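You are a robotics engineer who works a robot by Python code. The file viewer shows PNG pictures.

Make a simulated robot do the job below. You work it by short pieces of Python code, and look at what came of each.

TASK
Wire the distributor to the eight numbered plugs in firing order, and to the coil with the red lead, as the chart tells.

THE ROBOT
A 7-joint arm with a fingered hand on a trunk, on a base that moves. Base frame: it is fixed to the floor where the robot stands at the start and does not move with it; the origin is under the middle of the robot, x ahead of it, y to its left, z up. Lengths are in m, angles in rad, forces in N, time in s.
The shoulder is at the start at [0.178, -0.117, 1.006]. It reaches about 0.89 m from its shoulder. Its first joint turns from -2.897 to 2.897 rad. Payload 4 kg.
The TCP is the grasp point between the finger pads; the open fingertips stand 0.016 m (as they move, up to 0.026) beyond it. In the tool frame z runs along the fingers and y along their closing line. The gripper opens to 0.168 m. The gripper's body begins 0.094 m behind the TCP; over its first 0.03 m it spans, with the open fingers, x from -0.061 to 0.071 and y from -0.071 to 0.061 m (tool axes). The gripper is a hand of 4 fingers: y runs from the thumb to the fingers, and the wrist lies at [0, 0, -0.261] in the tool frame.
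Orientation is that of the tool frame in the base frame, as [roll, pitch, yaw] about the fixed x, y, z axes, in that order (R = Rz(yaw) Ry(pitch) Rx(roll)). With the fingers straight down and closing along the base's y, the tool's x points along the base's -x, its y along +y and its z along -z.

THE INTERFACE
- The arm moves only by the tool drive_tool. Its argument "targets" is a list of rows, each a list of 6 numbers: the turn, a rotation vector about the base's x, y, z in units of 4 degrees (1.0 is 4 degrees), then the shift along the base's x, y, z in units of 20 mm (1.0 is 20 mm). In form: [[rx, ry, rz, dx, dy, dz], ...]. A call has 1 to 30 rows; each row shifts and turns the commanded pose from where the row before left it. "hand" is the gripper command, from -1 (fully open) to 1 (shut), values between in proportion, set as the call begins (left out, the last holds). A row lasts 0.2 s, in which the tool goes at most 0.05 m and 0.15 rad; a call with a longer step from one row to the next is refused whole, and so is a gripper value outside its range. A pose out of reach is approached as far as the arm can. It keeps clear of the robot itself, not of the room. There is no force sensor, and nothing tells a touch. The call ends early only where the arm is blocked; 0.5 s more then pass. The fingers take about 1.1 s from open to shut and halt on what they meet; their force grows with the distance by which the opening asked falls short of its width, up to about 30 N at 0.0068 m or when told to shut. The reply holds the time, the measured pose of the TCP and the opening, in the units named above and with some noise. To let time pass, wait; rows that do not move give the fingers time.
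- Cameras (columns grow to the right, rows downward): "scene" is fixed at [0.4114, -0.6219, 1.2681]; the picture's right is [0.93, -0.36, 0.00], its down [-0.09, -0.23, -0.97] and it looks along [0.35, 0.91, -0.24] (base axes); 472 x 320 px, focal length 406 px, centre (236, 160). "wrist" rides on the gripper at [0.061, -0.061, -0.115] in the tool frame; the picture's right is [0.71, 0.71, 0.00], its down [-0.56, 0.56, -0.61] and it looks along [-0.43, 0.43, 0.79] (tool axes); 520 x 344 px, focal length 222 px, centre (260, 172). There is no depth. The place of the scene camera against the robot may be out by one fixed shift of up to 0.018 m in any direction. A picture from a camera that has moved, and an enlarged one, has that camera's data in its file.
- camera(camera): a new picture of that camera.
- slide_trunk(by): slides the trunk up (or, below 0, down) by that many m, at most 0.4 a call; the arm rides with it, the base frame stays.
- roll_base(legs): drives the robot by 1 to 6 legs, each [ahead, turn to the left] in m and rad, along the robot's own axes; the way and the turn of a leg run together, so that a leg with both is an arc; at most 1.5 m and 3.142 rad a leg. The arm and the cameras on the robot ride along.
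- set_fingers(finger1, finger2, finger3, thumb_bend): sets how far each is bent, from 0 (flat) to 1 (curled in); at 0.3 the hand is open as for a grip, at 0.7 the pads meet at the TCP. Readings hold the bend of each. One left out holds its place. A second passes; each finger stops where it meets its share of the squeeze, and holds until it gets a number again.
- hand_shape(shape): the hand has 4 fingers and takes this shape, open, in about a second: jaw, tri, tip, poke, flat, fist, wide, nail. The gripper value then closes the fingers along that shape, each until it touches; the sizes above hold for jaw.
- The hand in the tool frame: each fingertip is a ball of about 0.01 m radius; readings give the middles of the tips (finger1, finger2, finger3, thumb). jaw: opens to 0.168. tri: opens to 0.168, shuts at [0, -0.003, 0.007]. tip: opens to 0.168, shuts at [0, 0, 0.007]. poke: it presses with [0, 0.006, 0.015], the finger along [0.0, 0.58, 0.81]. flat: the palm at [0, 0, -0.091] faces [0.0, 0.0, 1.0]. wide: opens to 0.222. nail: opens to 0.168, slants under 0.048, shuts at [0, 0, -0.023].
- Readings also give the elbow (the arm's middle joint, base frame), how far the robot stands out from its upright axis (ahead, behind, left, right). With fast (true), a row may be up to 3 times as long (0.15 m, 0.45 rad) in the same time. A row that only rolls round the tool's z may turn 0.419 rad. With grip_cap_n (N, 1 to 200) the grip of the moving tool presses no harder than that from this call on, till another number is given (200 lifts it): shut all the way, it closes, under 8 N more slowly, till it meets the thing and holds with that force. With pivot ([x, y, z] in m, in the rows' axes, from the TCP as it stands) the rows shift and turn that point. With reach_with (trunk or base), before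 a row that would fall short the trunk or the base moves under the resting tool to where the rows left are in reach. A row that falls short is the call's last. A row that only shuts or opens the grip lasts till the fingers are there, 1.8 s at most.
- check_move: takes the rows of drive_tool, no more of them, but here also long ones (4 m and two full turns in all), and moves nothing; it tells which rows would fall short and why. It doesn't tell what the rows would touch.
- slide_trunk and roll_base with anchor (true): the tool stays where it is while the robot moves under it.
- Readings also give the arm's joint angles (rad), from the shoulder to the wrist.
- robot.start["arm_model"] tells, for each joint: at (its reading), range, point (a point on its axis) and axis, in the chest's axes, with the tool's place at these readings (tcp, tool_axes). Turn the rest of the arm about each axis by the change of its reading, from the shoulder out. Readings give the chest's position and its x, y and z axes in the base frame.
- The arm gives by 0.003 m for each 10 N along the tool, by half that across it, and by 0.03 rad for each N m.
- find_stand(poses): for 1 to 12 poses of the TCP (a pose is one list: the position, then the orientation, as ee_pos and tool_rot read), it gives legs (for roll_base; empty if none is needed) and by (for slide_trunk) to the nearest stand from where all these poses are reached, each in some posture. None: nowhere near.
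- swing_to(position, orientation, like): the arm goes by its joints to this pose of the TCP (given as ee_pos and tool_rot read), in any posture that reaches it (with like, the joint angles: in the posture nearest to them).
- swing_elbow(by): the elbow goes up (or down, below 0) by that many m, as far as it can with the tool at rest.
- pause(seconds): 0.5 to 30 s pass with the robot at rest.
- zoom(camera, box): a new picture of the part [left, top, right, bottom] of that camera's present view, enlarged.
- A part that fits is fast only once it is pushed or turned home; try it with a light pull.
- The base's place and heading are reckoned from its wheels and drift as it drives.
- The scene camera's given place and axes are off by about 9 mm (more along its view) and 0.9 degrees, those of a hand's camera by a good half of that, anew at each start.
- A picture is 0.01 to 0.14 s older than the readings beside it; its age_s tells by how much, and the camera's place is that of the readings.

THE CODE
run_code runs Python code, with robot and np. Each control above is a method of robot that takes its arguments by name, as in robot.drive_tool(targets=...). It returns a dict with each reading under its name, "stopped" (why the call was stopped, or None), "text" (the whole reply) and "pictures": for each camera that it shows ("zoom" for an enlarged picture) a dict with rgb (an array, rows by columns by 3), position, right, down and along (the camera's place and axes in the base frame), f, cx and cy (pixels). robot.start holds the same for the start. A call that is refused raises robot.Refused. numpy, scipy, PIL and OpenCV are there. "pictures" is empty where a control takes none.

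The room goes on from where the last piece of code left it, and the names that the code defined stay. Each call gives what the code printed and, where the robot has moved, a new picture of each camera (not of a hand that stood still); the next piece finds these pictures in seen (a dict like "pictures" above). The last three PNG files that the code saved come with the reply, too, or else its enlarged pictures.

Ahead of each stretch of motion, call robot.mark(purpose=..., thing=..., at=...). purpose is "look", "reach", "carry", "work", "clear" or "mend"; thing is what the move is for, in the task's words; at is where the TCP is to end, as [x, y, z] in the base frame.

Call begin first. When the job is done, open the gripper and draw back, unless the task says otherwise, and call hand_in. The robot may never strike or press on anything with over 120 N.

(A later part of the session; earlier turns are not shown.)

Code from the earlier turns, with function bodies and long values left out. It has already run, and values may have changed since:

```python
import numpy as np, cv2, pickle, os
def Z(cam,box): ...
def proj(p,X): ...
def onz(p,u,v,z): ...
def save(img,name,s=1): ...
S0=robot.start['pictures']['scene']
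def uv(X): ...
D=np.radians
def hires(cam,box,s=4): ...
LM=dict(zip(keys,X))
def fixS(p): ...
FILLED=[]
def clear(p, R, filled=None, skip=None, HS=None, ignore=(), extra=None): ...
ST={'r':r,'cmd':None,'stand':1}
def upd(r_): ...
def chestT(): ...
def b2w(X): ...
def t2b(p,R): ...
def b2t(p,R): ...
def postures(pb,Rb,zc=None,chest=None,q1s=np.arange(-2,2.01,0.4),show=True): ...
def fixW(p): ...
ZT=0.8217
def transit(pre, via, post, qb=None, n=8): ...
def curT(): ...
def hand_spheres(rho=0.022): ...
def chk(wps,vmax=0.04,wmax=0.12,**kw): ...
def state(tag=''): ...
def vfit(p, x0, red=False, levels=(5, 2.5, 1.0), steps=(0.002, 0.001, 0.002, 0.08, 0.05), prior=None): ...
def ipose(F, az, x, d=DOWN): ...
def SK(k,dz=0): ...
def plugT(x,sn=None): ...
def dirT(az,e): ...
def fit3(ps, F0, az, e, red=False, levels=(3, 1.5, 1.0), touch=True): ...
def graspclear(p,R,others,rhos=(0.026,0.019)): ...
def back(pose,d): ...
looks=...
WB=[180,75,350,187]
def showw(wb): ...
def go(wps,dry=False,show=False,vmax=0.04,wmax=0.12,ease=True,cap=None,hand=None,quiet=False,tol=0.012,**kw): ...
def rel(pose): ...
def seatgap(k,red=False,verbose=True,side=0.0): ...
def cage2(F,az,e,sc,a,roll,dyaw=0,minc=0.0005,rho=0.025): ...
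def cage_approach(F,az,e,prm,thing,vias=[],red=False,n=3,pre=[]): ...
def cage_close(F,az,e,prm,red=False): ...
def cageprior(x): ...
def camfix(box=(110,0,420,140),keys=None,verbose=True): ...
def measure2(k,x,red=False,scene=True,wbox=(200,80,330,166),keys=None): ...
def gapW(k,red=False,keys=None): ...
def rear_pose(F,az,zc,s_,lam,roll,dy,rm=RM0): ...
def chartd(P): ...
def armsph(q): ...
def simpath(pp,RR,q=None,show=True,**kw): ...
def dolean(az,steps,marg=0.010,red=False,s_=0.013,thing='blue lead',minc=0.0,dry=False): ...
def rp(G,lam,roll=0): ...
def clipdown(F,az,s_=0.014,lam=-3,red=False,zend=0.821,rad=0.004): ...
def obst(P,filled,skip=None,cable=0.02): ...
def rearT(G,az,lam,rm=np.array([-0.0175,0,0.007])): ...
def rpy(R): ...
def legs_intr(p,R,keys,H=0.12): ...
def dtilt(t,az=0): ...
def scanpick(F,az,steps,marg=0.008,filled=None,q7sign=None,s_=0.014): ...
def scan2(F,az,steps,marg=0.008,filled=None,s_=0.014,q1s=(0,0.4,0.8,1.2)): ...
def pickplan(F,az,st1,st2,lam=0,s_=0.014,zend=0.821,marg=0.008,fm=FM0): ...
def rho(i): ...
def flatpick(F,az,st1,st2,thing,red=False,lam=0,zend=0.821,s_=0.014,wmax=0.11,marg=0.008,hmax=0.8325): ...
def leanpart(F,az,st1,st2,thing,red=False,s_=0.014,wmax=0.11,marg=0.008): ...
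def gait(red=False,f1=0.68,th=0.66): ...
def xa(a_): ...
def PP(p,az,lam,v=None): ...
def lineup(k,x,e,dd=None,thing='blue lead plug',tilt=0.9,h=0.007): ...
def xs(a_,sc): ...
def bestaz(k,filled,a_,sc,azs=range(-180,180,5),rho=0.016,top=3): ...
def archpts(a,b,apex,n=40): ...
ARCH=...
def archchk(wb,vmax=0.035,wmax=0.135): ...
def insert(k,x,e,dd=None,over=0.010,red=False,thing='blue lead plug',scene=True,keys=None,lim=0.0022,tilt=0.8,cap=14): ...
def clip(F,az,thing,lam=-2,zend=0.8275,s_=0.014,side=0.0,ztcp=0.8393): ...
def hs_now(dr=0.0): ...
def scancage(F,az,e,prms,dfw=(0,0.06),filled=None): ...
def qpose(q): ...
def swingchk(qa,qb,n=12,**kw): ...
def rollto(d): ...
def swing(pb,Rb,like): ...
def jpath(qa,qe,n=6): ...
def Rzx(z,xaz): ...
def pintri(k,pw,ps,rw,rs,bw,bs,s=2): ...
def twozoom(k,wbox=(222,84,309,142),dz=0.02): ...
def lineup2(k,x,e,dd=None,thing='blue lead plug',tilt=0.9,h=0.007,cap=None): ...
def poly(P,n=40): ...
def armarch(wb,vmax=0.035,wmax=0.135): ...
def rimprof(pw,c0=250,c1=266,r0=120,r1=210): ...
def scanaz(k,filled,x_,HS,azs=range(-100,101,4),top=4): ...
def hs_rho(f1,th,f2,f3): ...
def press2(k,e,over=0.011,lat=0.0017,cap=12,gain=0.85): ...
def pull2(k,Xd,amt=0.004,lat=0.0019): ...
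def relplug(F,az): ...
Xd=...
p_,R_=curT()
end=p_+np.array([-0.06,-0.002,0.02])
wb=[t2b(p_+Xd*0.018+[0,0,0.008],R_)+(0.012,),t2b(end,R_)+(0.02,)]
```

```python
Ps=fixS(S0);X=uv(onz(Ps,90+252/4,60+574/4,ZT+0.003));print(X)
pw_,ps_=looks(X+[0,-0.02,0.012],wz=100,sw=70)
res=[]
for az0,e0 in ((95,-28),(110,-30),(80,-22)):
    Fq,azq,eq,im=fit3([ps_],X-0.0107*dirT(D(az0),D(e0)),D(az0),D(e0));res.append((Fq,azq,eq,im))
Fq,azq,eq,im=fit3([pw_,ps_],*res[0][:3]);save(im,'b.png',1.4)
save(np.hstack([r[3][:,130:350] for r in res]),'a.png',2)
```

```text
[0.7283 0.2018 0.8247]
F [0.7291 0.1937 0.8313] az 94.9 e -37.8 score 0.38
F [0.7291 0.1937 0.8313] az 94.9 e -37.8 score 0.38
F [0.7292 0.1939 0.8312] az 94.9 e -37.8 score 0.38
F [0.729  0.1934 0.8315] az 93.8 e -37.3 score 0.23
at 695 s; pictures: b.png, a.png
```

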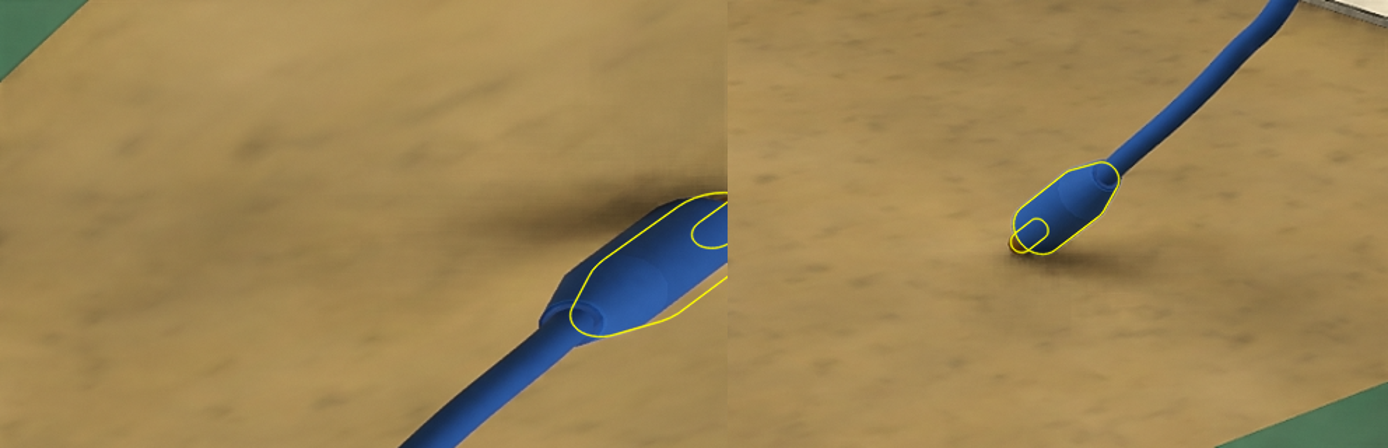

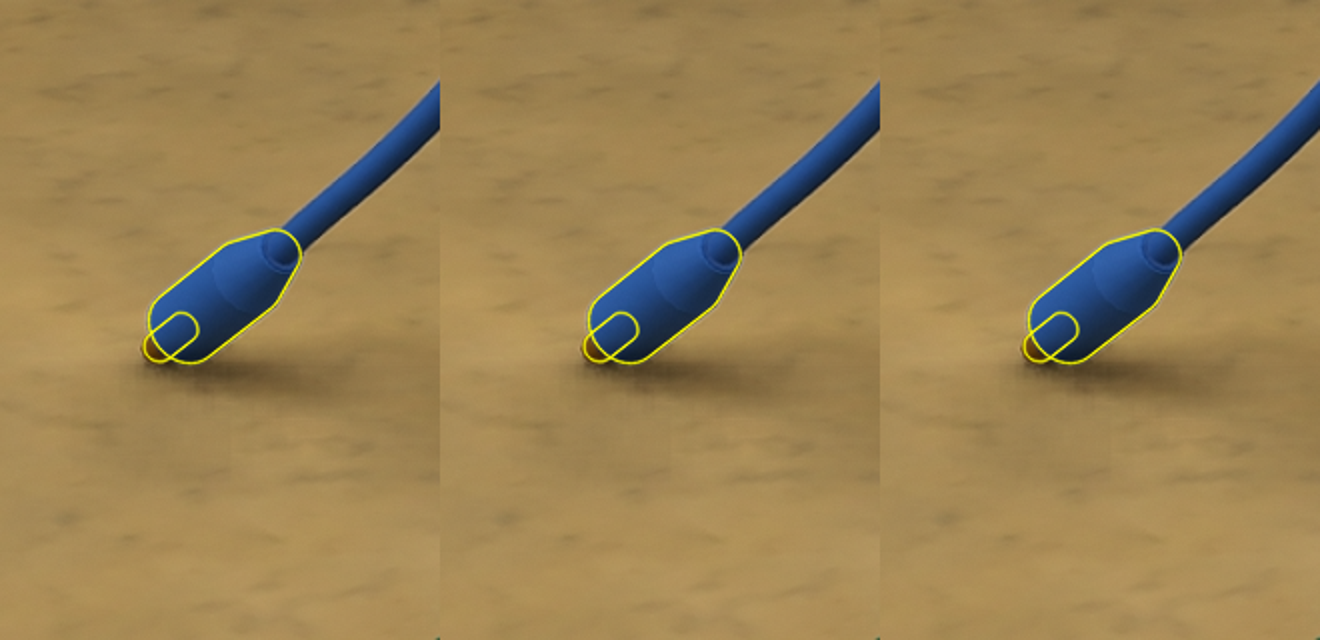

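```python
F2,az2,e2=res[0][:3]
prm=(0.0255,56,0,0);gp,up=cage2(F2,az2,e2,*prm);print('up',up,graspclear(*gp,{}));L=postures(*t2b(*gp),q1s=[0,0.4,0.8,1.2])
xx=xs(59,0.025);c_,Rc=chestT();print(np.round(uv(b2w(c_)),3))
for d in (0,0.05,0.1):
    for az_ in (0,20,35,50,65,80):
        pz=ipose(SK('P8',-0.01),az_,xx);Lq=postures(*t2b(*pz),chest=(c_+Rc[:,0]*d,Rc),q1s=np.arange(-0.4,1.7,0.4),show=False)
        m=max(Lq,key=lambda t:t[0]) if Lq else None
        print(d,az_,clear(*ipose(SK('P8'),az_,xx),HS=hand_spheres(0.016),ignore=('P8',))[0],None if m is None else (round(m[0],2),np.round(m[1],2),len(Lq)))
```

```text
up 0 (np.float64(0.009660324563898093), 'table', np.str_('f2'))
[ 0.   -0.25  0.22  2.44 -0.34  0.4   1.1 ] margin 0.12
[ 0.4  -0.86  0.32  2.27 -0.32  0.41  1.31] margin 0.29
[ 0.8  -1.35  0.48  2.   -0.32  0.49  1.43] margin 0.57
[ 1.2  -1.75  0.67  1.65 -0.35  0.63  1.49] margin 0.61
[0.272 0.    1.086]
0 0 0.01 (np.float64(1.15), array([ 1.2 , -0.69,  0.72,  1.28, -0.31,  0.64, -1.04]), 5)
0 20 0.0077 (np.float64(0.77), array([ 1.2 , -0.56,  0.92,  0.93, -0.69,  0.84, -1.13]), 3)
0 35 0.0105 None
0 50 0.0134 None
0 65 0.0162 None
0 80 0.0202 None
0.05 0 0.01 (np.float64(1.17), array([ 1.6 , -1.13,  0.75,  1.21, -0.3 ,  0.66, -1.01]), 5)
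0.05 20 0.0077 (np.float64(0.84), array([ 1.2 , -0.51,  0.7 ,  1.32, -0.63,  0.72, -1.3 ]), 4)
0.05 35 0.0105 (np.float64(0.49), array([ 0.8 ,  0.09,  0.83,  1.11, -0.97,  0.9 , -1.41]), 2)
0.05 50 0.0134 None
0.05 65 0.0162 None
0.05 80 0.0202 None
0.1 0 0.01 (np.float64(1.04), array([ 1.6 , -1.07,  0.57,  1.52, -0.3 ,  0.55, -1.08]), 6)
0.1 20 0.0077 (np.float64(0.85), array([ 1.6 , -0.95,  0.73,  1.27, -0.61,  0.72, -1.27]), 5)
0.1 35 0.0105 (np.float64(0.62), array([ 1.2 , -0.38,  0.71,  1.32, -0.85,  0.82, -1.49]), 4)
0.1 50 0.0134 None
0.1 65 0.0162 None
0.1 80 0.0202 None
at 695 s; pictures: none, as the robot has not moved
```

```python
ARCH['L6']=poly([(0.716,-0.192,1.0),(0.722,-0.175,1.06),(0.73,-0.12,1.09),(0.735,-0.03,1.06),(0.735,0.04,0.98),(0.735,0.09,0.91),(0.733,0.13,0.88),(0.732,0.16,0.857)])
vias=[(0.628,-0.11,1.04),(0.622,0.0,1.04),(0.655,0.12,1.0)]
wb=transit([],vias,[back(gp,0.075),back(gp,0.04)+(0.02,)],n=9,qb=L[2][1]);ok=chk(wb+[t2b(*gp)]);archchk(wb);armarch(wb);showw(wb)
if ok and ST['chart']>0.04:
    robot.mark(purpose='reach',thing='other plug of the blue lead for plug 8',at=[float(v) for v in t2b(*gp)[0]]);ok=go(wb,hand=0.6,cap=14,wmax=0.14);state()
    pw,ps=looks(F2-0.012*dirT(az2,e2));Fa,aza,ea,im=fit3([pw],F2,az2,e2);Fb,azb,eb,imb=fit3([ps],F2,az2,e2);save(np.hstack([im,imb]),'a.png',1.3)
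    seatgap('T2');seatgap('T1')
```

```text
n 21 ikerr 0.0 worst (0.0341, 'plugT1', 'f3', 0) chart (0.172, 'f1', 21) table 0.011 q [ 0.85 -1.41  0.51  1.95 -0.32  0.51  1.44]
every row is in reach
{'red': (0.067, 'f3', 0), 'T4': (0.112, 'f3', 0), 'T5': (0.112, 'f3', 0), 'T6': (0.094, 'f3', 0), 'T3': (0.092, 'f2', 0), 'T2': (0.057, 'f2', 0), 'T7': (0.063, 'f3', 0), 'T0': (0.031, 'f3', 0), 'L6': (0.005, 'f3', 19)}
arm {'red': (0.039, 13, 18), 'T4': (0.184, 12, 17), 'T5': (0.195, 16, 0), 'T6': (0.176, 16, 0), 'T3': (0.131, 12, 17), 'T2': (0.133, 12, 17), 'T7': (0.144, 16, 0), 'T0': (0.115, 12, 17), 'L6': (0.028, 16, 19)}
[ 0.638 -0.147  1.039] z [ 0.5   0.1  -0.86] Xaz -179
[ 0.626 -0.1    1.04 ] z [ 0.46  0.18 -0.87] Xaz 172
[ 0.62 -0.05  1.04] z [ 0.4   0.26 -0.88] Xaz 166
[ 0.622 -0.002  1.04 ] z [ 0.33  0.33 -0.89] Xaz 160
[0.632 0.047 1.033] z [ 0.24  0.37 -0.9 ] Xaz 154
[0.645 0.094 1.015] z [ 0.14  0.37 -0.92] Xaz 146
[0.66  0.128 0.993] z [ 0.07  0.36 -0.93] Xaz 134
[0.691 0.145 0.963] z [ 0.01  0.33 -0.94] Xaz 116
[0.733 0.148 0.925] z [-0.03  0.31 -0.95] Xaz 95
[0.732 0.159 0.892] z [-0.03  0.31 -0.95] Xaz 95
t 699.0 at [0.7323 0.1595 0.8943] err [0.2 0.5 2.7] q [ 1.03 -1.54  0.49  1.82 -0.37  0.66  1.48]
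 t 699.0 err [0.2 0.5 2.7] gap 0.0329 rho/z f1,th,f2,f3: 25.6/6.7 26.6/6.1 25.2/6.9 25.9/7.6 h [0.8937 0.8946 0.8821 0.8813]
F [0.7305 0.1928 0.8304] az 96.9 e -38.5 score 0.51
F [0.7317 0.1963 0.8306] az 80.0 e -32.5 score 0.32
T2 gap mm -3.0 level 1.00
T1 gap mm 0.2 level 1.00
at 699 s; pictures: scene, wrist, a.png
```

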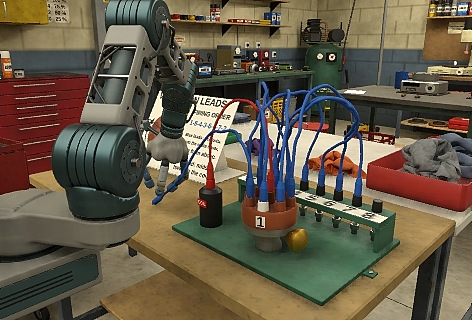

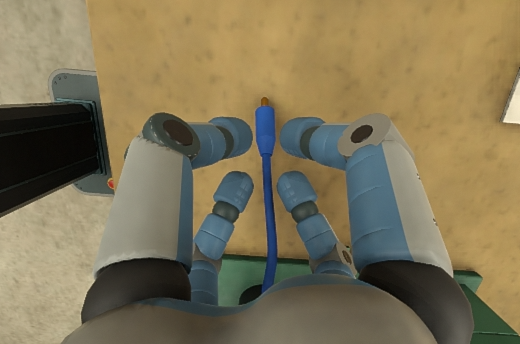

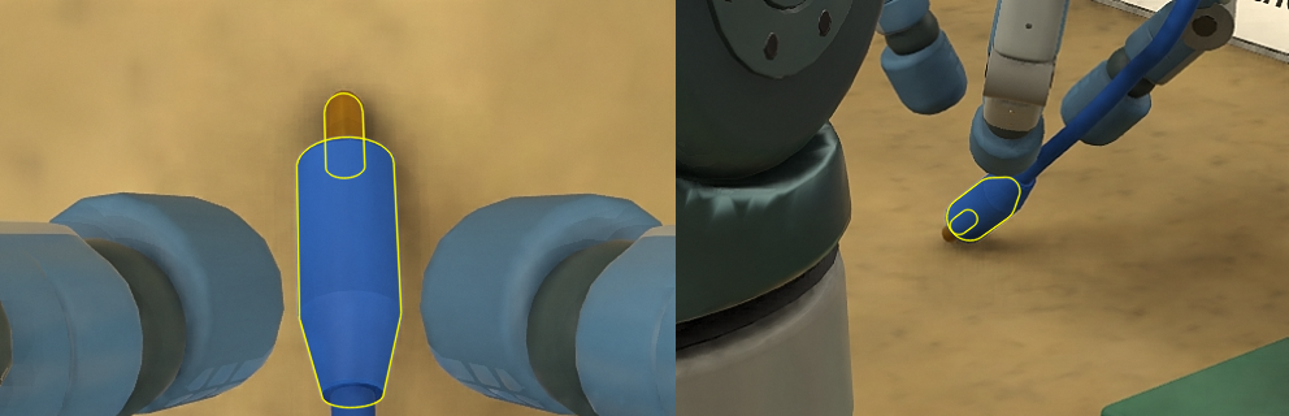

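```python
F2,az2,e2=Fa+[0,0,0.0003],D(96.5),D(-38)
prm=(0.026,56,0,0)
x=cage_close(F2,az2,e2,prm)
ARCH.pop('L6',None)
```

```text
t 700.3 at [0.7348 0.1707 0.8525] err [1.9 1.  0.1] q [ 0.99 -1.54  0.59  1.82 -0.34  0.56  1.44]
 t 700.3 err [1.9 1.  0.1] gap 0.0329 rho/z f1,th,f2,f3: 25.6/6.7 26.6/6.1 25.2/6.9 25.9/7.6 h [0.8518 0.8527 0.8404 0.8396]
 t 701.7 err [1.5 1.  0.5] gap 0.0152 rho/z f1,th,f2,f3: 15.8/5.7 16.9/6.2 16.3/6.7 17.2/6.4 h [0.851  0.8507 0.8429 0.843 ]
F [ 0.0151 -0.002   0.0233] a 57.0 b -2.0 | s17 up6.3 r14.0 | s16 up6.4 r12.5 | s29 up-13.3 r18.3 | s29 up-13.6 r17.7 score 0.27
at 702 s; pictures: scene, wrist, b.png
```

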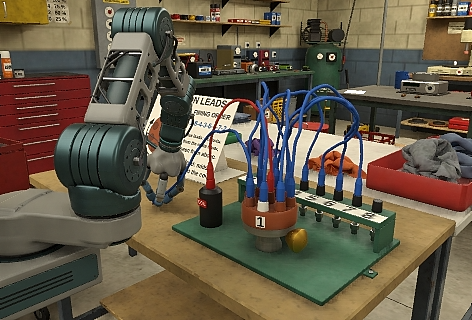

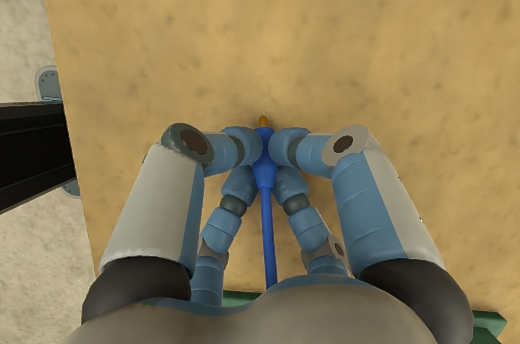

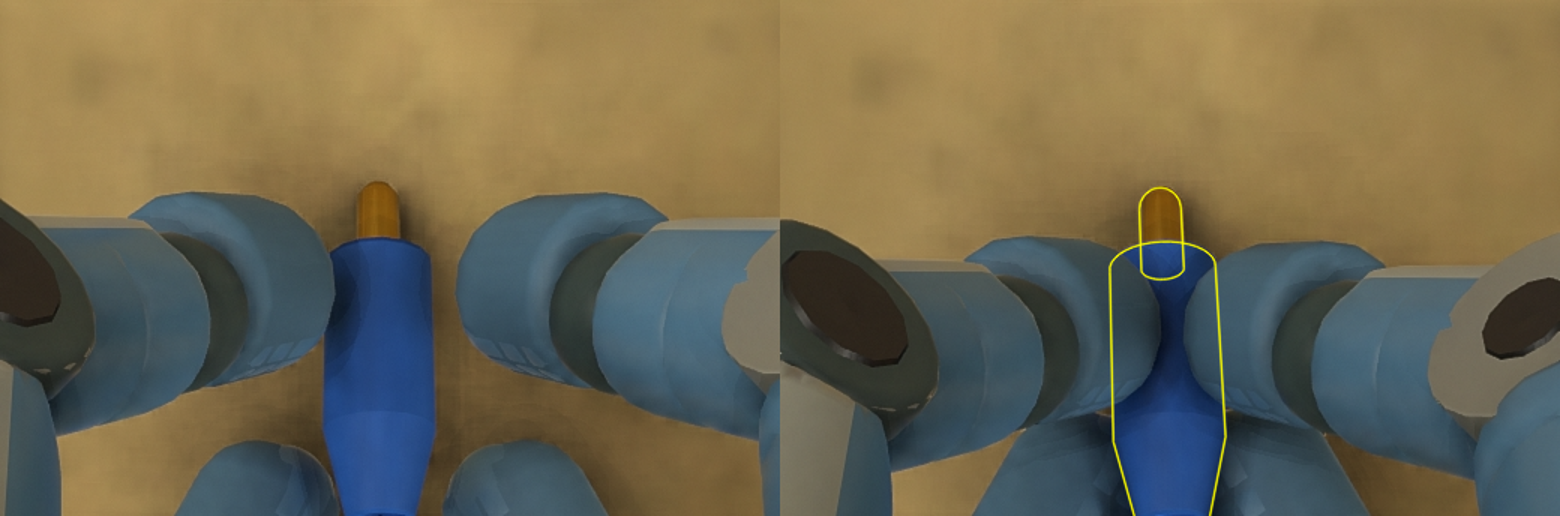

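```python
azP8=12;xg=np.array([0.0135,-0.002,0.0262,D(61),D(-2)])
tgt=ipose(SK('P8',0.028),azP8,xg);top=ipose(SK('P8',0.06)+[-0.004,-0.008,0],azP8,xg)
L=postures(*t2b(*tgt),q1s=[0.8,1.2,1.6])
p_,R_=curT();pre=[(p_+[-0.003,-0.006,0.03],R_,0.02)]
vias=[(0.70,0.125,1.0),(0.66,0.02,1.17),(0.66,-0.15,1.27),(0.72,-0.32,1.25),(0.83,-0.42,1.17),(0.915,-0.41,1.08)]
for m,qb in L:
    wb=transit(pre,vias,[top,tgt+(0.015,)],qb=qb,n=15);print(chk(wb,vmax=0.035,wmax=0.11));archchk(wb);armarch(wb)
    if abs(qb[0]-1.2)<0.01: wbk=wb
showw(wbk);go(wbk,dry=True,show=True,vmax=0.035,wmax=0.11)
```

```text
[ 0.8  -0.07  0.73  1.13 -0.68  0.86 -1.1 ] margin 0.79
[ 1.2  -0.59  0.89  0.85 -0.68  0.94 -0.94] margin 0.79
n 36 ikerr 0.0002 worst (0.0146, 'plugP7', 'f2', 36) chart (0.17, 'f1', 0) table 0.009 q [ 1.27 -0.67  0.96  0.72 -0.73  0.99 -0.86]
every row is in reach
True
{'red': (0.076, 'wrist', 0), 'T4': (0.046, 'f2', 36), 'T5': (0.093, 'f2', 36), 'T6': (-0.002, 'f2', 36), 'T3': (0.151, 'f1', 19), 'T2': (0.131, 'f1', 20), 'T7': (0.115, 'f1', 22), 'T0': (0.128, 'f1', 20)}
arm {'red': (0.034, 12, 0), 'T4': (0.076, 16, 36), 'T5': (0.091, 16, 36), 'T6': (0.026, 16, 35), 'T3': (0.138, 12, 3), 'T2': (0.137, 12, 3), 'T7': (0.107, 15, 36), 'T0': (0.12, 12, 2)}
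n 36 ikerr 0.0002 worst (0.0146, 'plugP7', 'f2', 36) chart (0.17, 'f1', 0) table 0.009 q [ 1.29 -0.7   1.    0.64 -0.76  1.01 -0.82]
every row is in reach
True
{'red': (0.076, 'wrist', 0), 'T4': (0.046, 'f2', 36), 'T5': (0.093, 'f2', 36), 'T6': (-0.002, 'f2', 36), 'T3': (0.152, 'f1', 20), 'T2': (0.132, 'f1', 20), 'T7': (0.116, 'f1', 22), 'T0': (0.129, 'f1', 20)}
arm {'red': (0.034, 12, 0), 'T4': (0.076, 16, 36), 'T5': (0.091, 16, 36), 'T6': (0.026, 16, 35), 'T3': (0.138, 12, 3), 'T2': (0.137, 12, 3), 'T7': (0.107, 15, 36), 'T0': (0.12, 12, 2)}
[0.73  0.164 0.882] z [-0.03  0.31 -0.95] Xaz 97
[0.712 0.145 0.95 ] z [ 0.01  0.35 -0.94] Xaz 108
[0.697 0.118 1.015] z [ 0.09  0.39 -0.92] Xaz 119
[0.683 0.084 1.08 ] z [ 0.2   0.41 -0.89] Xaz 128
[0.669 0.045 1.14 ] z [ 0.33  0.41 -0.85] Xaz 134
[ 0.655 -0.     1.19 ] z [ 0.46  0.37 -0.81] Xaz 136
[ 0.652 -0.062  1.238] z [ 0.61  0.26 -0.75] Xaz 133
[ 0.657 -0.129  1.268] z [ 0.69  0.12 -0.72] Xaz 129
[ 0.669 -0.197  1.268] z [ 0.68  0.01 -0.73] Xaz 129
[ 0.692 -0.27   1.26 ] z [ 0.65 -0.08 -0.76] Xaz 130
[ 0.727 -0.328  1.247] z [ 0.63 -0.11 -0.77] Xaz 136
[ 0.773 -0.378  1.218] z [ 0.6  -0.1  -0.79] Xaz 144
[ 0.822 -0.416  1.177] z [ 0.58 -0.07 -0.81] Xaz 153
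[ 0.874 -0.424  1.129] z [ 0.56 -0.02 -0.83] Xaz 165
[ 0.919 -0.407  1.074] z [ 0.53  0.05 -0.85] Xaz 177
[ 0.95  -0.369  1.021] z [ 0.47  0.13 -0.87] Xaz -169
[ 0.954 -0.361  0.989] z [ 0.47  0.13 -0.87] Xaz -169
0 [ 0.99 -1.54  0.59  1.82 -0.34  0.56  1.43] 0.0 (0.0592, 'plugcoil', 'arm')
4 [ 1.1  -1.6   0.31  1.89 -0.4   0.71  1.31] 0.0 (0.0862, 'plugcoil', 'arm')
8 [ 1.29 -1.67 -0.07  1.95 -0.49  0.85  1.02] 0.0 (0.1028, 'plugcoil', 'f3')
12 [ 1.49 -1.65 -0.4   1.92 -0.57  0.99  0.72] 0.0 (0.1656, 'plugcoil', 'f3')
16 [ 1.67 -1.47 -0.47  1.75 -0.67  1.07  0.47] 0.0 (0.2371, 'plugT1', 'f3')
20 [ 1.76 -1.22 -0.28  1.57 -0.69  1.07  0.15] 0.0 (0.2182, 'plugT0', 'th')
24 [ 1.68 -0.98  0.1   1.26 -0.71  1.07 -0.14] 0.0001 (0.2073, 'plugT7', 'f1')
28 [ 1.46 -0.7   0.53  0.91 -0.81  1.06 -0.37] 0.0002 (0.1813, 'plugT6', 'f1')
32 [ 1.21 -0.52  0.85  0.7  -0.87  1.04 -0.66] 0.0001 (0.0732, 'plugP7', 'f1')
36 [ 1.29 -0.7   1.    0.64 -0.76  1.01 -0.82] 0.0001 (0.0146, 'plugP7', 'f2')
n 36 ikerr 0.0002 worst (0.0146, 'plugP7', 'f2', 36) chart (0.17, 'f1', 0) table 0.009 q [ 1.29 -0.7   1.    0.64 -0.76  1.01 -0.82]
at 702 s; pictures: scene, wrist
```

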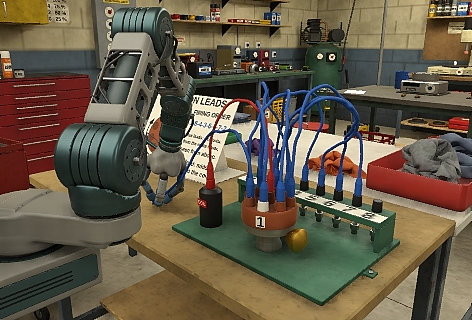

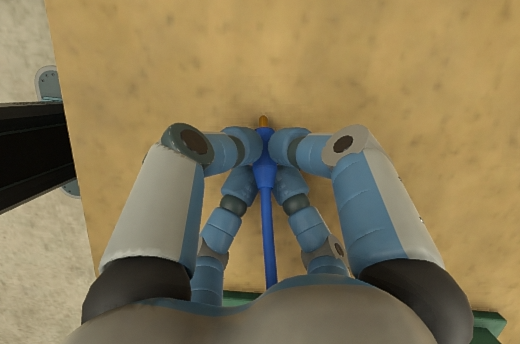

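```python
azP8=10
tgt=ipose(SK('P8',0.028),azP8,xg);top=ipose(SK('P8',0.06)+[-0.004,-0.008,0],azP8,xg)
xa=[None,108,119,131,143,155,168,180,189,194,196,196,195,193,191]
zz=[None,(0.01,0.33),(0.08,0.35),(0.18,0.35),(0.29,0.32),(0.39,0.27),(0.49,0.2),(0.54,0.13),(0.55,0.08),(0.55,0.05),(0.55,0.04),(0.55,0.04),(0.54,0.05),(0.52,0.07),(0.5,0.09)]
wb=[wbk[0]]
for w_,a_,z_ in zip(wbk[1:15],xa[1:],zz[1:]):
    p_,R_=b2t(*w_[:2]);wb.append(t2b(p_,Rzx([z_[0],z_[1],0],a_)))
wb+=[t2b(*top),t2b(*tgt)+(0.015,)]
go(wb,dry=True,show=True,vmax=0.035,wmax=0.11);archchk(wb);armarch(wb)
if chk(wb[:13],vmax=0.035,wmax=0.11) and ST['chart']>0.05:
    robot.mark(purpose='carry',thing='blue lead to plug 8',at=[float(v) for v in t2b(*tgt)[0]])
    ok=go(wb[:13],vmax=0.035,wmax=0.11,cap=7);state()
    w=fixW(Z('wrist',WB));x2,im=vfit(w,xg,prior=cageprior);save(im,'b.png',1.5)
    save(hires('scene',(200,0,472,260),4)['rgb'],'a.png')
```

```text
0 [ 0.99 -1.54  0.59  1.82 -0.34  0.56  1.43] 0.0 (0.0592, 'plugcoil', 'arm')
4 [ 1.08 -1.6   0.32  1.88 -0.38  0.72  1.32] 0.0 (0.0879, 'plugcoil', 'arm')
8 [ 1.23 -1.67 -0.04  1.92 -0.42  0.92  0.99] 0.0 (0.1004, 'plugcoil', 'f3')
12 [ 1.33 -1.7  -0.29  1.87 -0.39  1.11  0.58] 0.0 (0.1421, 'plugcoil', 'f3')
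16 [ 1.42 -1.62 -0.43  1.75 -0.45  1.27  0.11] 0.0003 (0.2078, 'plugcoil', 'th')
20 [ 1.76 -1.3  -0.06  1.17 -1.46  1.23  0.22] 0.0022 (0.2298, 'plugT1', 'th')
21 [ 1.76 -1.21 -0.03  1.16 -1.46  1.2   0.07] 0.0051 (0.2286, 'plugT1', 'th')
22 [ 1.64 -0.97 -0.07  1.23 -1.46  1.16 -0.07] 0.0107 (0.2261, 'plugT0', 'th')
23 [ 1.56 -0.81 -0.06  1.25 -1.46  1.13 -0.19] 0.015 (0.2198, 'plugT0', 'f1')
24 [ 1.51 -0.68 -0.01  1.22 -1.46  1.11 -0.28] 0.0181 (0.2167, 'plugT0', 'f1')
25 [ 1.41 -0.5   0.03  1.21 -1.46  1.09 -0.37] 0.0198 (0.2128, 'plugT7', 'f1')
26 [ 1.32 -0.36  0.1   1.16 -1.46  1.07 -0.44] 0.0201 (0.2093, 'plugT7', 'f1')
27 [ 1.24 -0.24  0.19  1.1  -1.46  1.05 -0.48] 0.0183 (0.2048, 'plugT7', 'f1')
28 [ 1.13 -0.1   0.28  1.03 -1.46  1.04 -0.52] 0.0166 (0.2017, 'plugT7', 'f1')
29 [ 1.05  0.    0.39  0.94 -1.46  1.04 -0.54] 0.0167 (0.1979, 'plugT6', 'f1')
30 [ 1.    0.04  0.43  1.01 -1.26  1.04 -0.74] 0.0329 (0.1943, 'plugT6', 'f1')
31 [ 0.95  0.06  0.52  0.95 -1.21  1.05 -0.77] 0.0199 (0.1876, 'plugT6', 'f1')
32 [ 0.91  0.06  0.6   0.9  -1.15  1.05 -0.79] 0.0174 (0.1665, 'plugP7', 'f2')
33 [ 0.89  0.03  0.68  0.84 -1.1   1.05 -0.78] 0.0111 (0.1371, 'plugP7', 'f2')
34 [ 0.89 -0.02  0.81  0.69 -1.14  1.07 -0.68] 0.0032 (0.1061, 'plugP7', 'f2')
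36 [ 1.18 -0.54  0.92  0.67 -0.85  1.05 -0.74] 0.0 (0.0397, 'plugP7', 'f1')
39 [ 1.33 -0.76  1.    0.65 -0.71  1.01 -0.82] 0.0001 (0.0154, 'plugP7', 'f2')
n 39 ikerr 0.0329 worst (0.0154, 'plugP7', 'f2', 39) chart (0.17, 'f1', 0) table 0.009 q [ 1.33 -0.76  1.    0.65 -0.71  1.01 -0.82]
{'red': (0.076, 'wrist', 0), 'T4': (0.046, 'f2', 37), 'T5': (0.093, 'f2', 37), 'T6': (-0.001, 'f2', 37), 'T3': (0.15, 'f2', 20), 'T2': (0.134, 'f2', 20), 'T7': (0.119, 'f2', 22), 'T0': (0.132, 'f2', 21)}
arm {'red': (0.034, 12, 0), 'T4': (0.073, 16, 37), 'T5': (0.087, 16, 36), 'T6': (0.024, 16, 37), 'T3': (0.14, 12, 2), 'T2': (0.14, 16, 37), 'T7': (0.103, 14, 37), 'T0': (0.12, 12, 2)}
n 30 ikerr 0.0472 worst (0.0592, 'plugcoil', 'arm', 0) chart (0.17, 'f1', 0) table 0.009 q [ 1.01  0.03  0.42  1.01 -1.27  1.03 -0.74]
would fall short: row 20, 21, 22, 23, 24 (row 20: joint 5 at its end (1 is at the shoulder); short by 0.034 m and 0.07 rad; another posture of the arm reaches the last pose; with reach_with the robot looks for a place from which the rows are in reach)
at 702 s; pictures: scene, wrist
```

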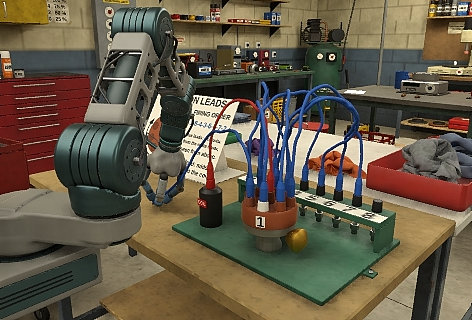

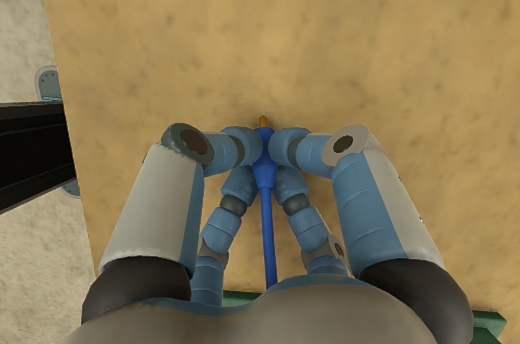

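```python
wb=[wbk[0]]
for w_,a_ in zip(wbk[1:15],[108,119,130,141,152,163,173,181,186,189,190,190,190,190]):
    p_,R_=b2t(*w_[:2]);wb.append(t2b(p_,Rzx(R_[:,2],a_)))
wb+=[t2b(*top),t2b(*tgt)+(0.015,)]
go(wb,dry=True,show=True,vmax=0.035,wmax=0.11);archchk(wb);armarch(wb)
if chk(wb[:13],vmax=0.037,wmax=0.12) and ST['chart']>0.05:
    robot.mark(purpose='carry',thing='blue lead to plug 8',at=[float(v) for v in t2b(*tgt)[0]])
    ok=go(wb[:13],vmax=0.037,wmax=0.12,cap=7);state()
    w=fixW(Z('wrist',WB));x2,im=vfit(w,xg,prior=cageprior);save(im,'b.png',1.5)
    save(hires('scene',(200,0,472,260),4)['rgb'],'a.png')
```

```text
0 [ 0.99 -1.54  0.59  1.82 -0.34  0.56  1.43] 0.0 (0.0592, 'plugcoil', 'arm')
4 [ 1.1  -1.6   0.31  1.89 -0.4   0.71  1.31] 0.0 (0.0862, 'plugcoil', 'arm')
8 [ 1.29 -1.67 -0.07  1.95 -0.49  0.86  0.99] 0.0 (0.1012, 'plugcoil', 'f3')
12 [ 1.43 -1.66 -0.32  1.93 -0.55  0.96  0.6 ] 0.0 (0.1438, 'plugcoil', 'f3')
16 [ 1.52 -1.6  -0.49  1.89 -0.55  1.05  0.15] 0.0 (0.2011, 'plugcoil', 'th')
20 [ 1.68 -1.36 -0.48  1.74 -0.69  1.07 -0.32] 0.0 (0.2299, 'plugT1', 'th')
24 [ 1.72 -1.11 -0.22  1.54 -0.69  1.07 -0.71] 0.0 (0.215, 'plugT0', 'f1')
28 [ 1.61 -0.89  0.19  1.2  -0.72  1.06 -0.86] 0.0001 (0.1994, 'plugT7', 'f1')
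32 [ 1.36 -0.61  0.59  0.88 -0.81  1.04 -0.85] 0.0001 (0.1708, 'plugP7', 'f2')
36 [ 1.16 -0.51  0.85  0.8  -0.77  1.01 -0.83] 0.0001 (0.041, 'plugP7', 'f1')
39 [ 1.24 -0.66  0.89  0.86 -0.64  0.93 -0.92] 0.0001 (0.0154, 'plugP7', 'f2')
n 39 ikerr 0.0002 worst (0.0154, 'plugP7', 'f2', 39) chart (0.17, 'f1', 0) table 0.009 q [ 1.24 -0.66  0.89  0.86 -0.64  0.93 -0.92]
{'red': (0.076, 'wrist', 0), 'T4': (0.046, 'f2', 38), 'T5': (0.093, 'f2', 38), 'T6': (-0.001, 'f2', 38), 'T3': (0.15, 'f2', 21), 'T2': (0.134, 'f2', 21), 'T7': (0.119, 'f2', 23), 'T0': (0.129, 'f1', 22)}
arm {'red': (0.034, 12, 0), 'T4': (0.073, 16, 38), 'T5': (0.087, 16, 37), 'T6': (0.024, 16, 38), 'T3': (0.138, 12, 3), 'T2': (0.137, 12, 3), 'T7': (0.101, 14, 38), 'T0': (0.12, 12, 2)}
n 29 ikerr 0.0001 worst (0.0592, 'plugcoil', 'arm', 0) chart (0.17, 'f1', 0) table 0.009 q [ 1.5  -0.74  0.41  1.01 -0.77  1.05 -0.86]
every row is in reach
t 708.0 at [ 0.821  -0.4139  1.1764] err [-1.1  2.2 -0.8] q [ 1.46 -0.68  0.39  1.03 -0.8   1.05 -0.85]
 t 708.0 err [-1.1  2.2 -0.8] gap 0.0132 rho/z f1,th,f2,f3: 15.8/5.7 16.5/7.2 16.3/6.7 17.2/6.4 h [1.1639 1.1652 1.1759 1.1797]
F [ 0.0139 -0.0011  0.0235] a 61.1 b -0.2 | s17 up6.3 r13.7 | s15 up6.4 r11.9 | s27 up-14.1 r18.9 | s27 up-14.4 r18.3 score 0.22
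at 708 s; pictures: scene, wrist, b.png, a.png
```

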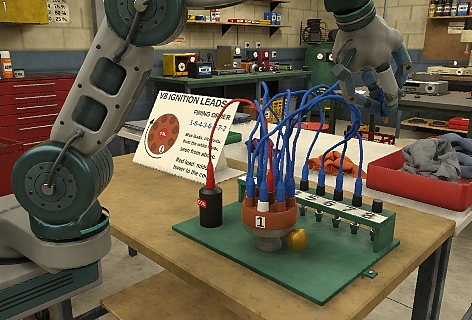

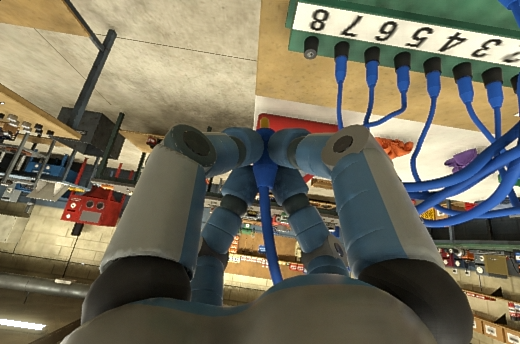

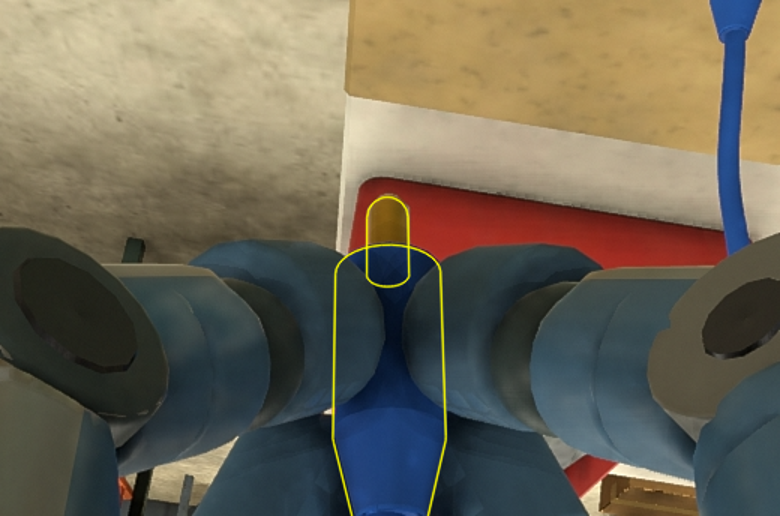

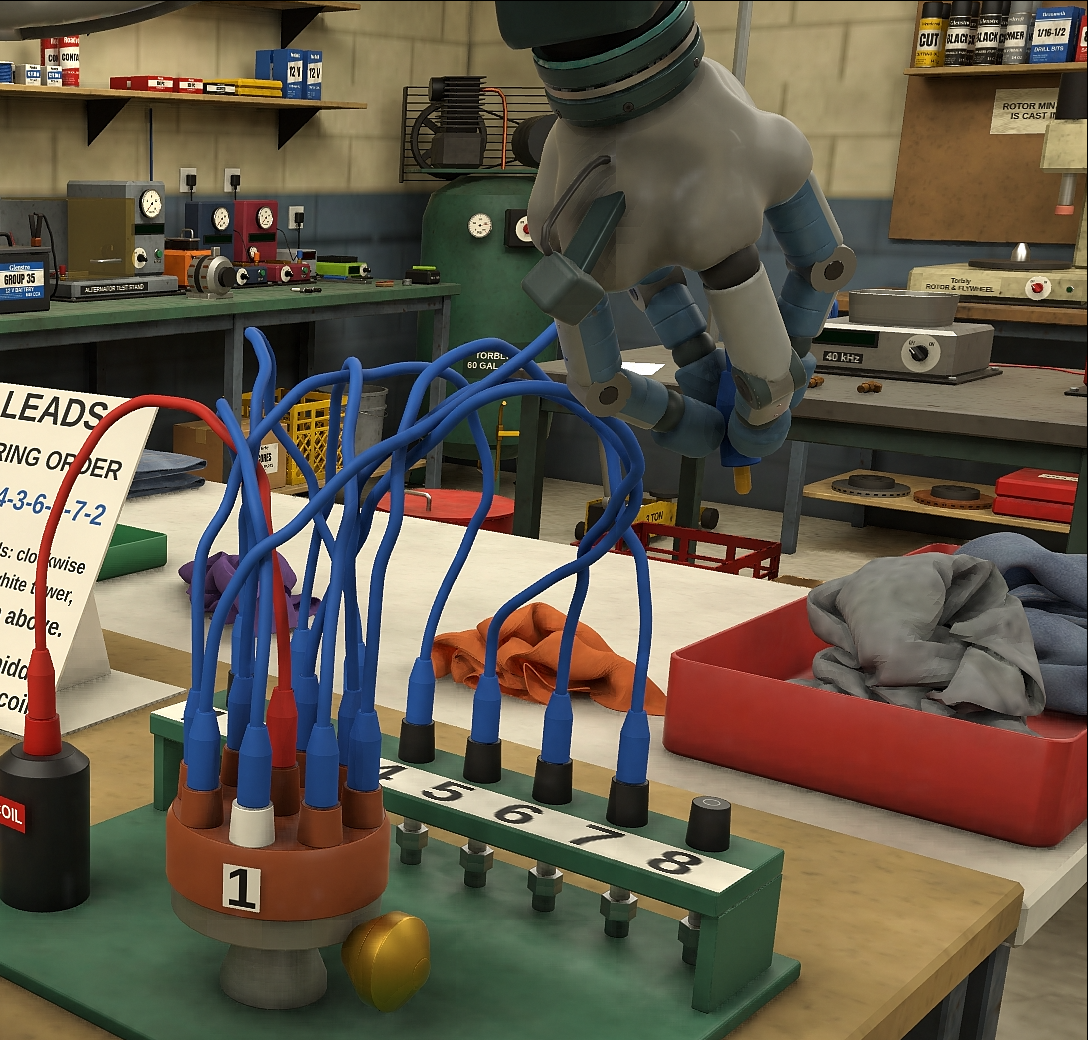

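```python
x=np.array([0.0128,-0.0011,0.0258,D(62),D(-0.2)])
tgt=ipose(SK('P8',0.028),azP8,x);top=ipose(SK('P8',0.065)+[-0.008,-0.012,0],azP8,x)
wb2=wb[13:15]+[t2b(*top)]
if chk(wb2+[t2b(*tgt)],vmax=0.03,wmax=0.11):
    ok=go(wb2,vmax=0.03,wmax=0.11,cap=7);state()
    w=fixW(Z('wrist',WB));x2,im=vfit(w,x,prior=cageprior);save(im,'b.png',1.5)
    save(hires('scene',(200,40,440,260),4)['rgb'],'a.png')
    for k in ['T1','T0','T7','T6','P7']: seatgap(k)
```

```text
n 10 ikerr 0.0001 worst (0.0142, 'plugP7', 'f2', 10) chart (0.523, 'f2', 10) table 0.143 q [ 1.24 -0.69  0.87  0.87 -0.57  0.95 -0.97]
every row is in reach
t 710.6 at [ 0.9467 -0.3709  1.0271] err [0.7 1.5 1.7] q [ 1.15 -0.52  0.83  0.81 -0.73  1.03 -0.87]
 t 710.6 err [0.7 1.5 1.7] gap 0.0148 rho/z f1,th,f2,f3: 15.8/5.7 16.6/5.1 16.3/6.7 16.0/6.3 h [1.0168 1.0171 1.0267 1.0269]
F [ 0.0127 -0.0006  0.024 ] a 65.1 b 0.9 | s17 up6.4 r13.6 | s18 up7.0 r13.0 | s26 up-14.7 r19.3 | s26 up-14.4 r17.7 score 0.22
T1 gap mm -0.0 level 1.00
T0 gap mm 0.4 level 1.00
T7 gap mm 0.5 level 1.00
T6 gap mm -0.1 level 1.00
P7 gap mm 0.2 level 1.00
at 712 s; pictures: scene, wrist, b.png, a.png
```

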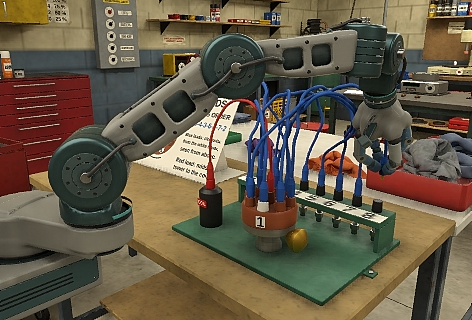

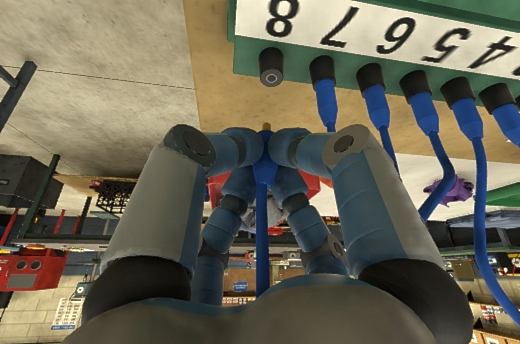

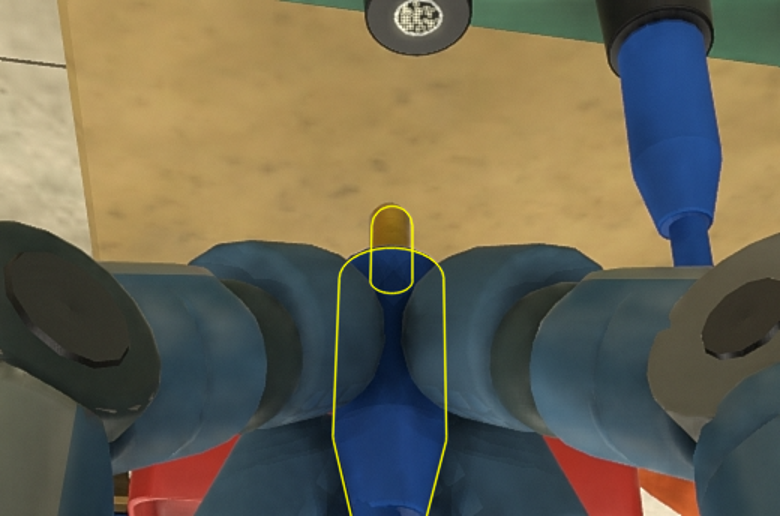

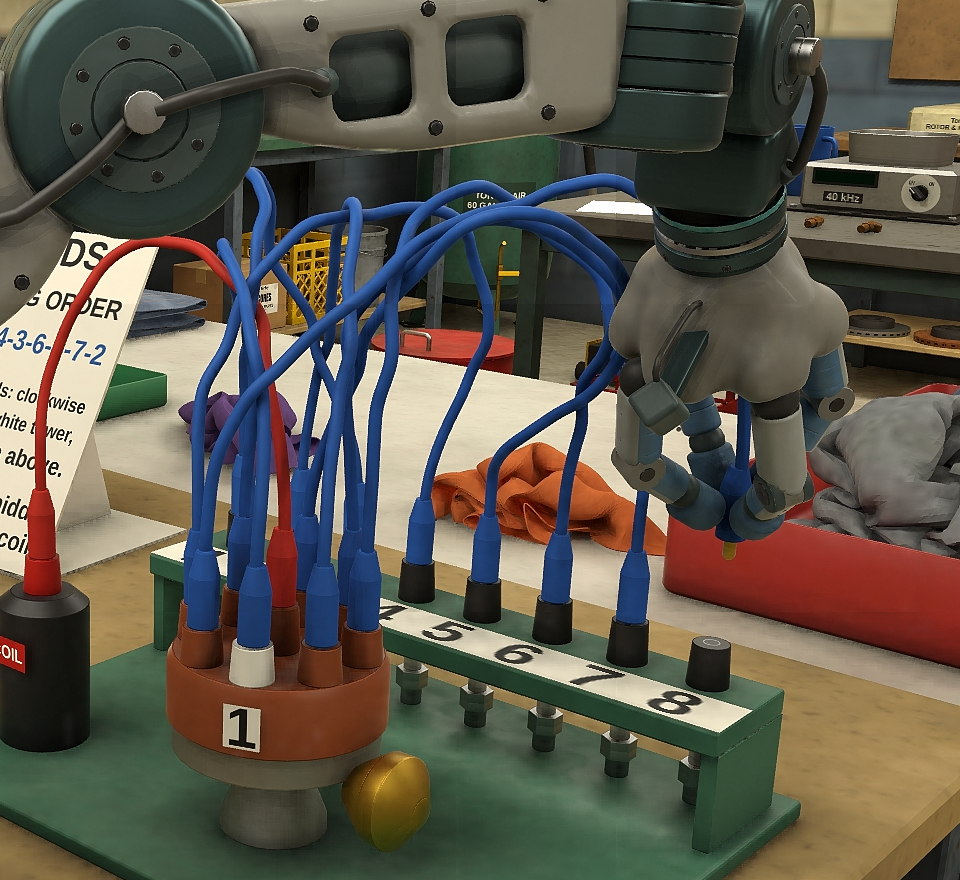

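```python
x=np.array([0.0118,-0.0006,0.0258,D(65.5),D(0.9)])
azP8=7;tgt=ipose(SK('P8',0.026),azP8,x);deep=ipose(SK('P8',-0.012),azP8,x)
print(clear(*ipose(SK('P8'),azP8,x),HS=hs_now(),ignore=('P8',)))
if chk([t2b(*tgt),t2b(*deep)],vmax=0.03,wmax=0.11):
    ok=go([t2b(*tgt)+(0.015,)],cap=6);state()
    pw,ps=twozoom('P8',dz=0.015);print(proj(pw,LM['P8'])*2,proj(ps,LM['P8'])*2);F_,d_=plugT(x);print('kin',np.round((F_+0.0107*d_-SK('P8'))*1000,1),d_)
```

```text
(0.0071, 'plugP7', 'f2')
n 4 ikerr 0.0003 worst (-0.001, 'P8', 'th', 4) chart (0.517, 'f2', 4) table 0.103 q [ 1.27 -0.79  0.91  0.9  -0.38  0.92 -1.04]
every row is in reach
t 713.1 at [ 0.9556 -0.3611  0.9866] err [ 0.7 -0.8  0.6] q [ 1.21 -0.7   0.85  0.87 -0.45  1.01 -0.99]
 t 713.1 err [ 0.7 -0.8  0.6] gap 0.014 rho/z f1,th,f2,f3: 15.6/7.2 16.6/5.1 16.3/6.7 17.2/6.0 h [0.9752 0.9774 0.9851 0.9866]
[531.7968 287.6421] [463.8079 389.9027]
kin [ 0.8 -1.  15.9] [ 0.001  -0.0047 -1.    ]
at 713 s; pictures: scene, wrist, a.png, b.png
```

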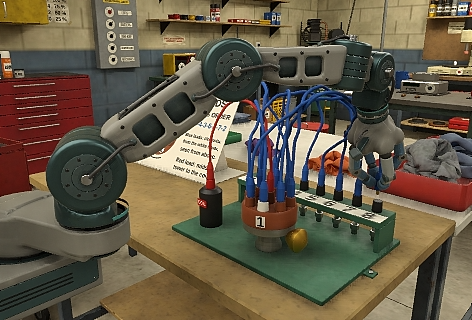

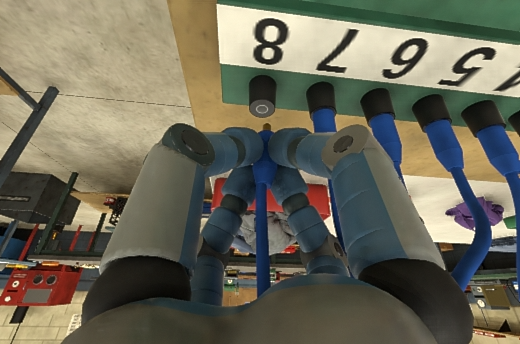

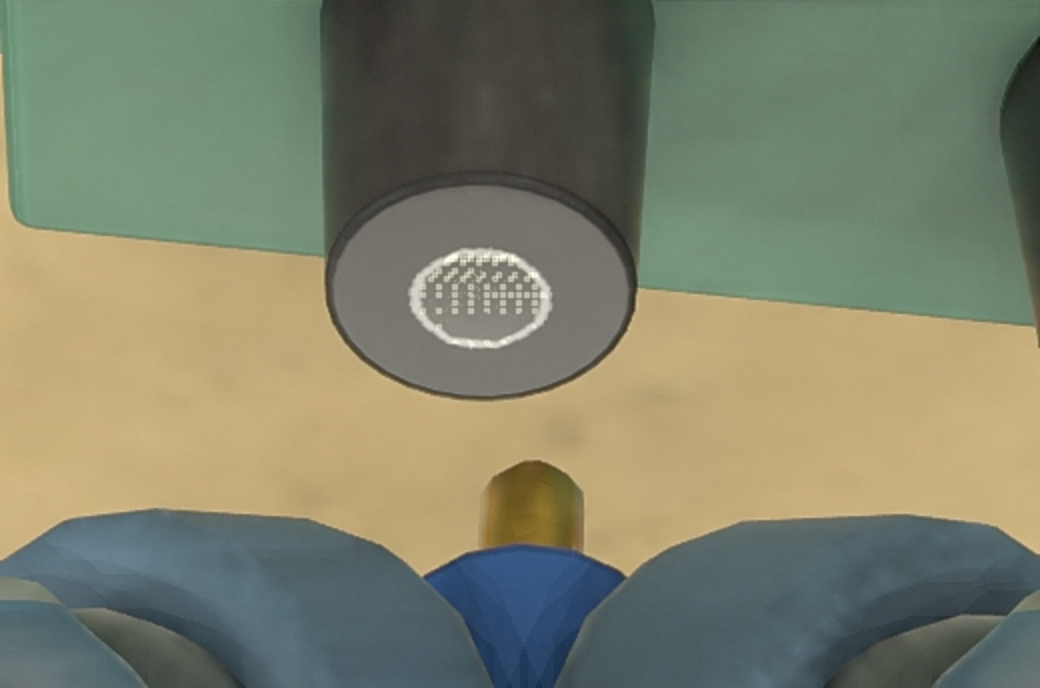

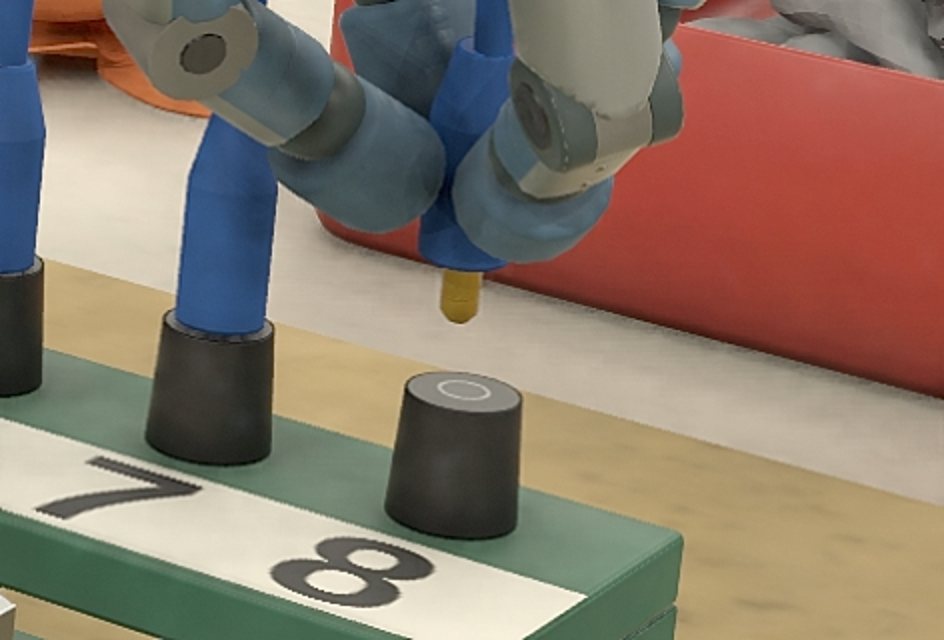

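```python
e=pintri('P8',pw,ps,(481,298),(463,389),(532,513),(459,305))
lineup2('P8',x,np.array([0.9*e[0],0.85*e[1],e[2]]),None,cap=6,h=0.0065);state()
pw,ps=twozoom('P8',wbox=(222,94,309,152),dz=0.015)
```

```text
ball-socket [ 3.2  4.  14.8] res [0.01 0.01]
t 714.3 at [ 0.9534 -0.3636  0.979 ] err [1.5 0.  1.3] q [ 1.25 -0.74  0.88  0.86 -0.44  1.   -1.  ]
 t 714.3 err [1.5 0.  1.3] gap 0.0143 rho/z f1,th,f2,f3: 15.4/6.4 16.6/5.1 15.0/6.9 17.2/6.0 h [0.9685 0.9698 0.9769 0.979 ]
at 715 s; pictures: scene, wrist, a.png, b.png
```

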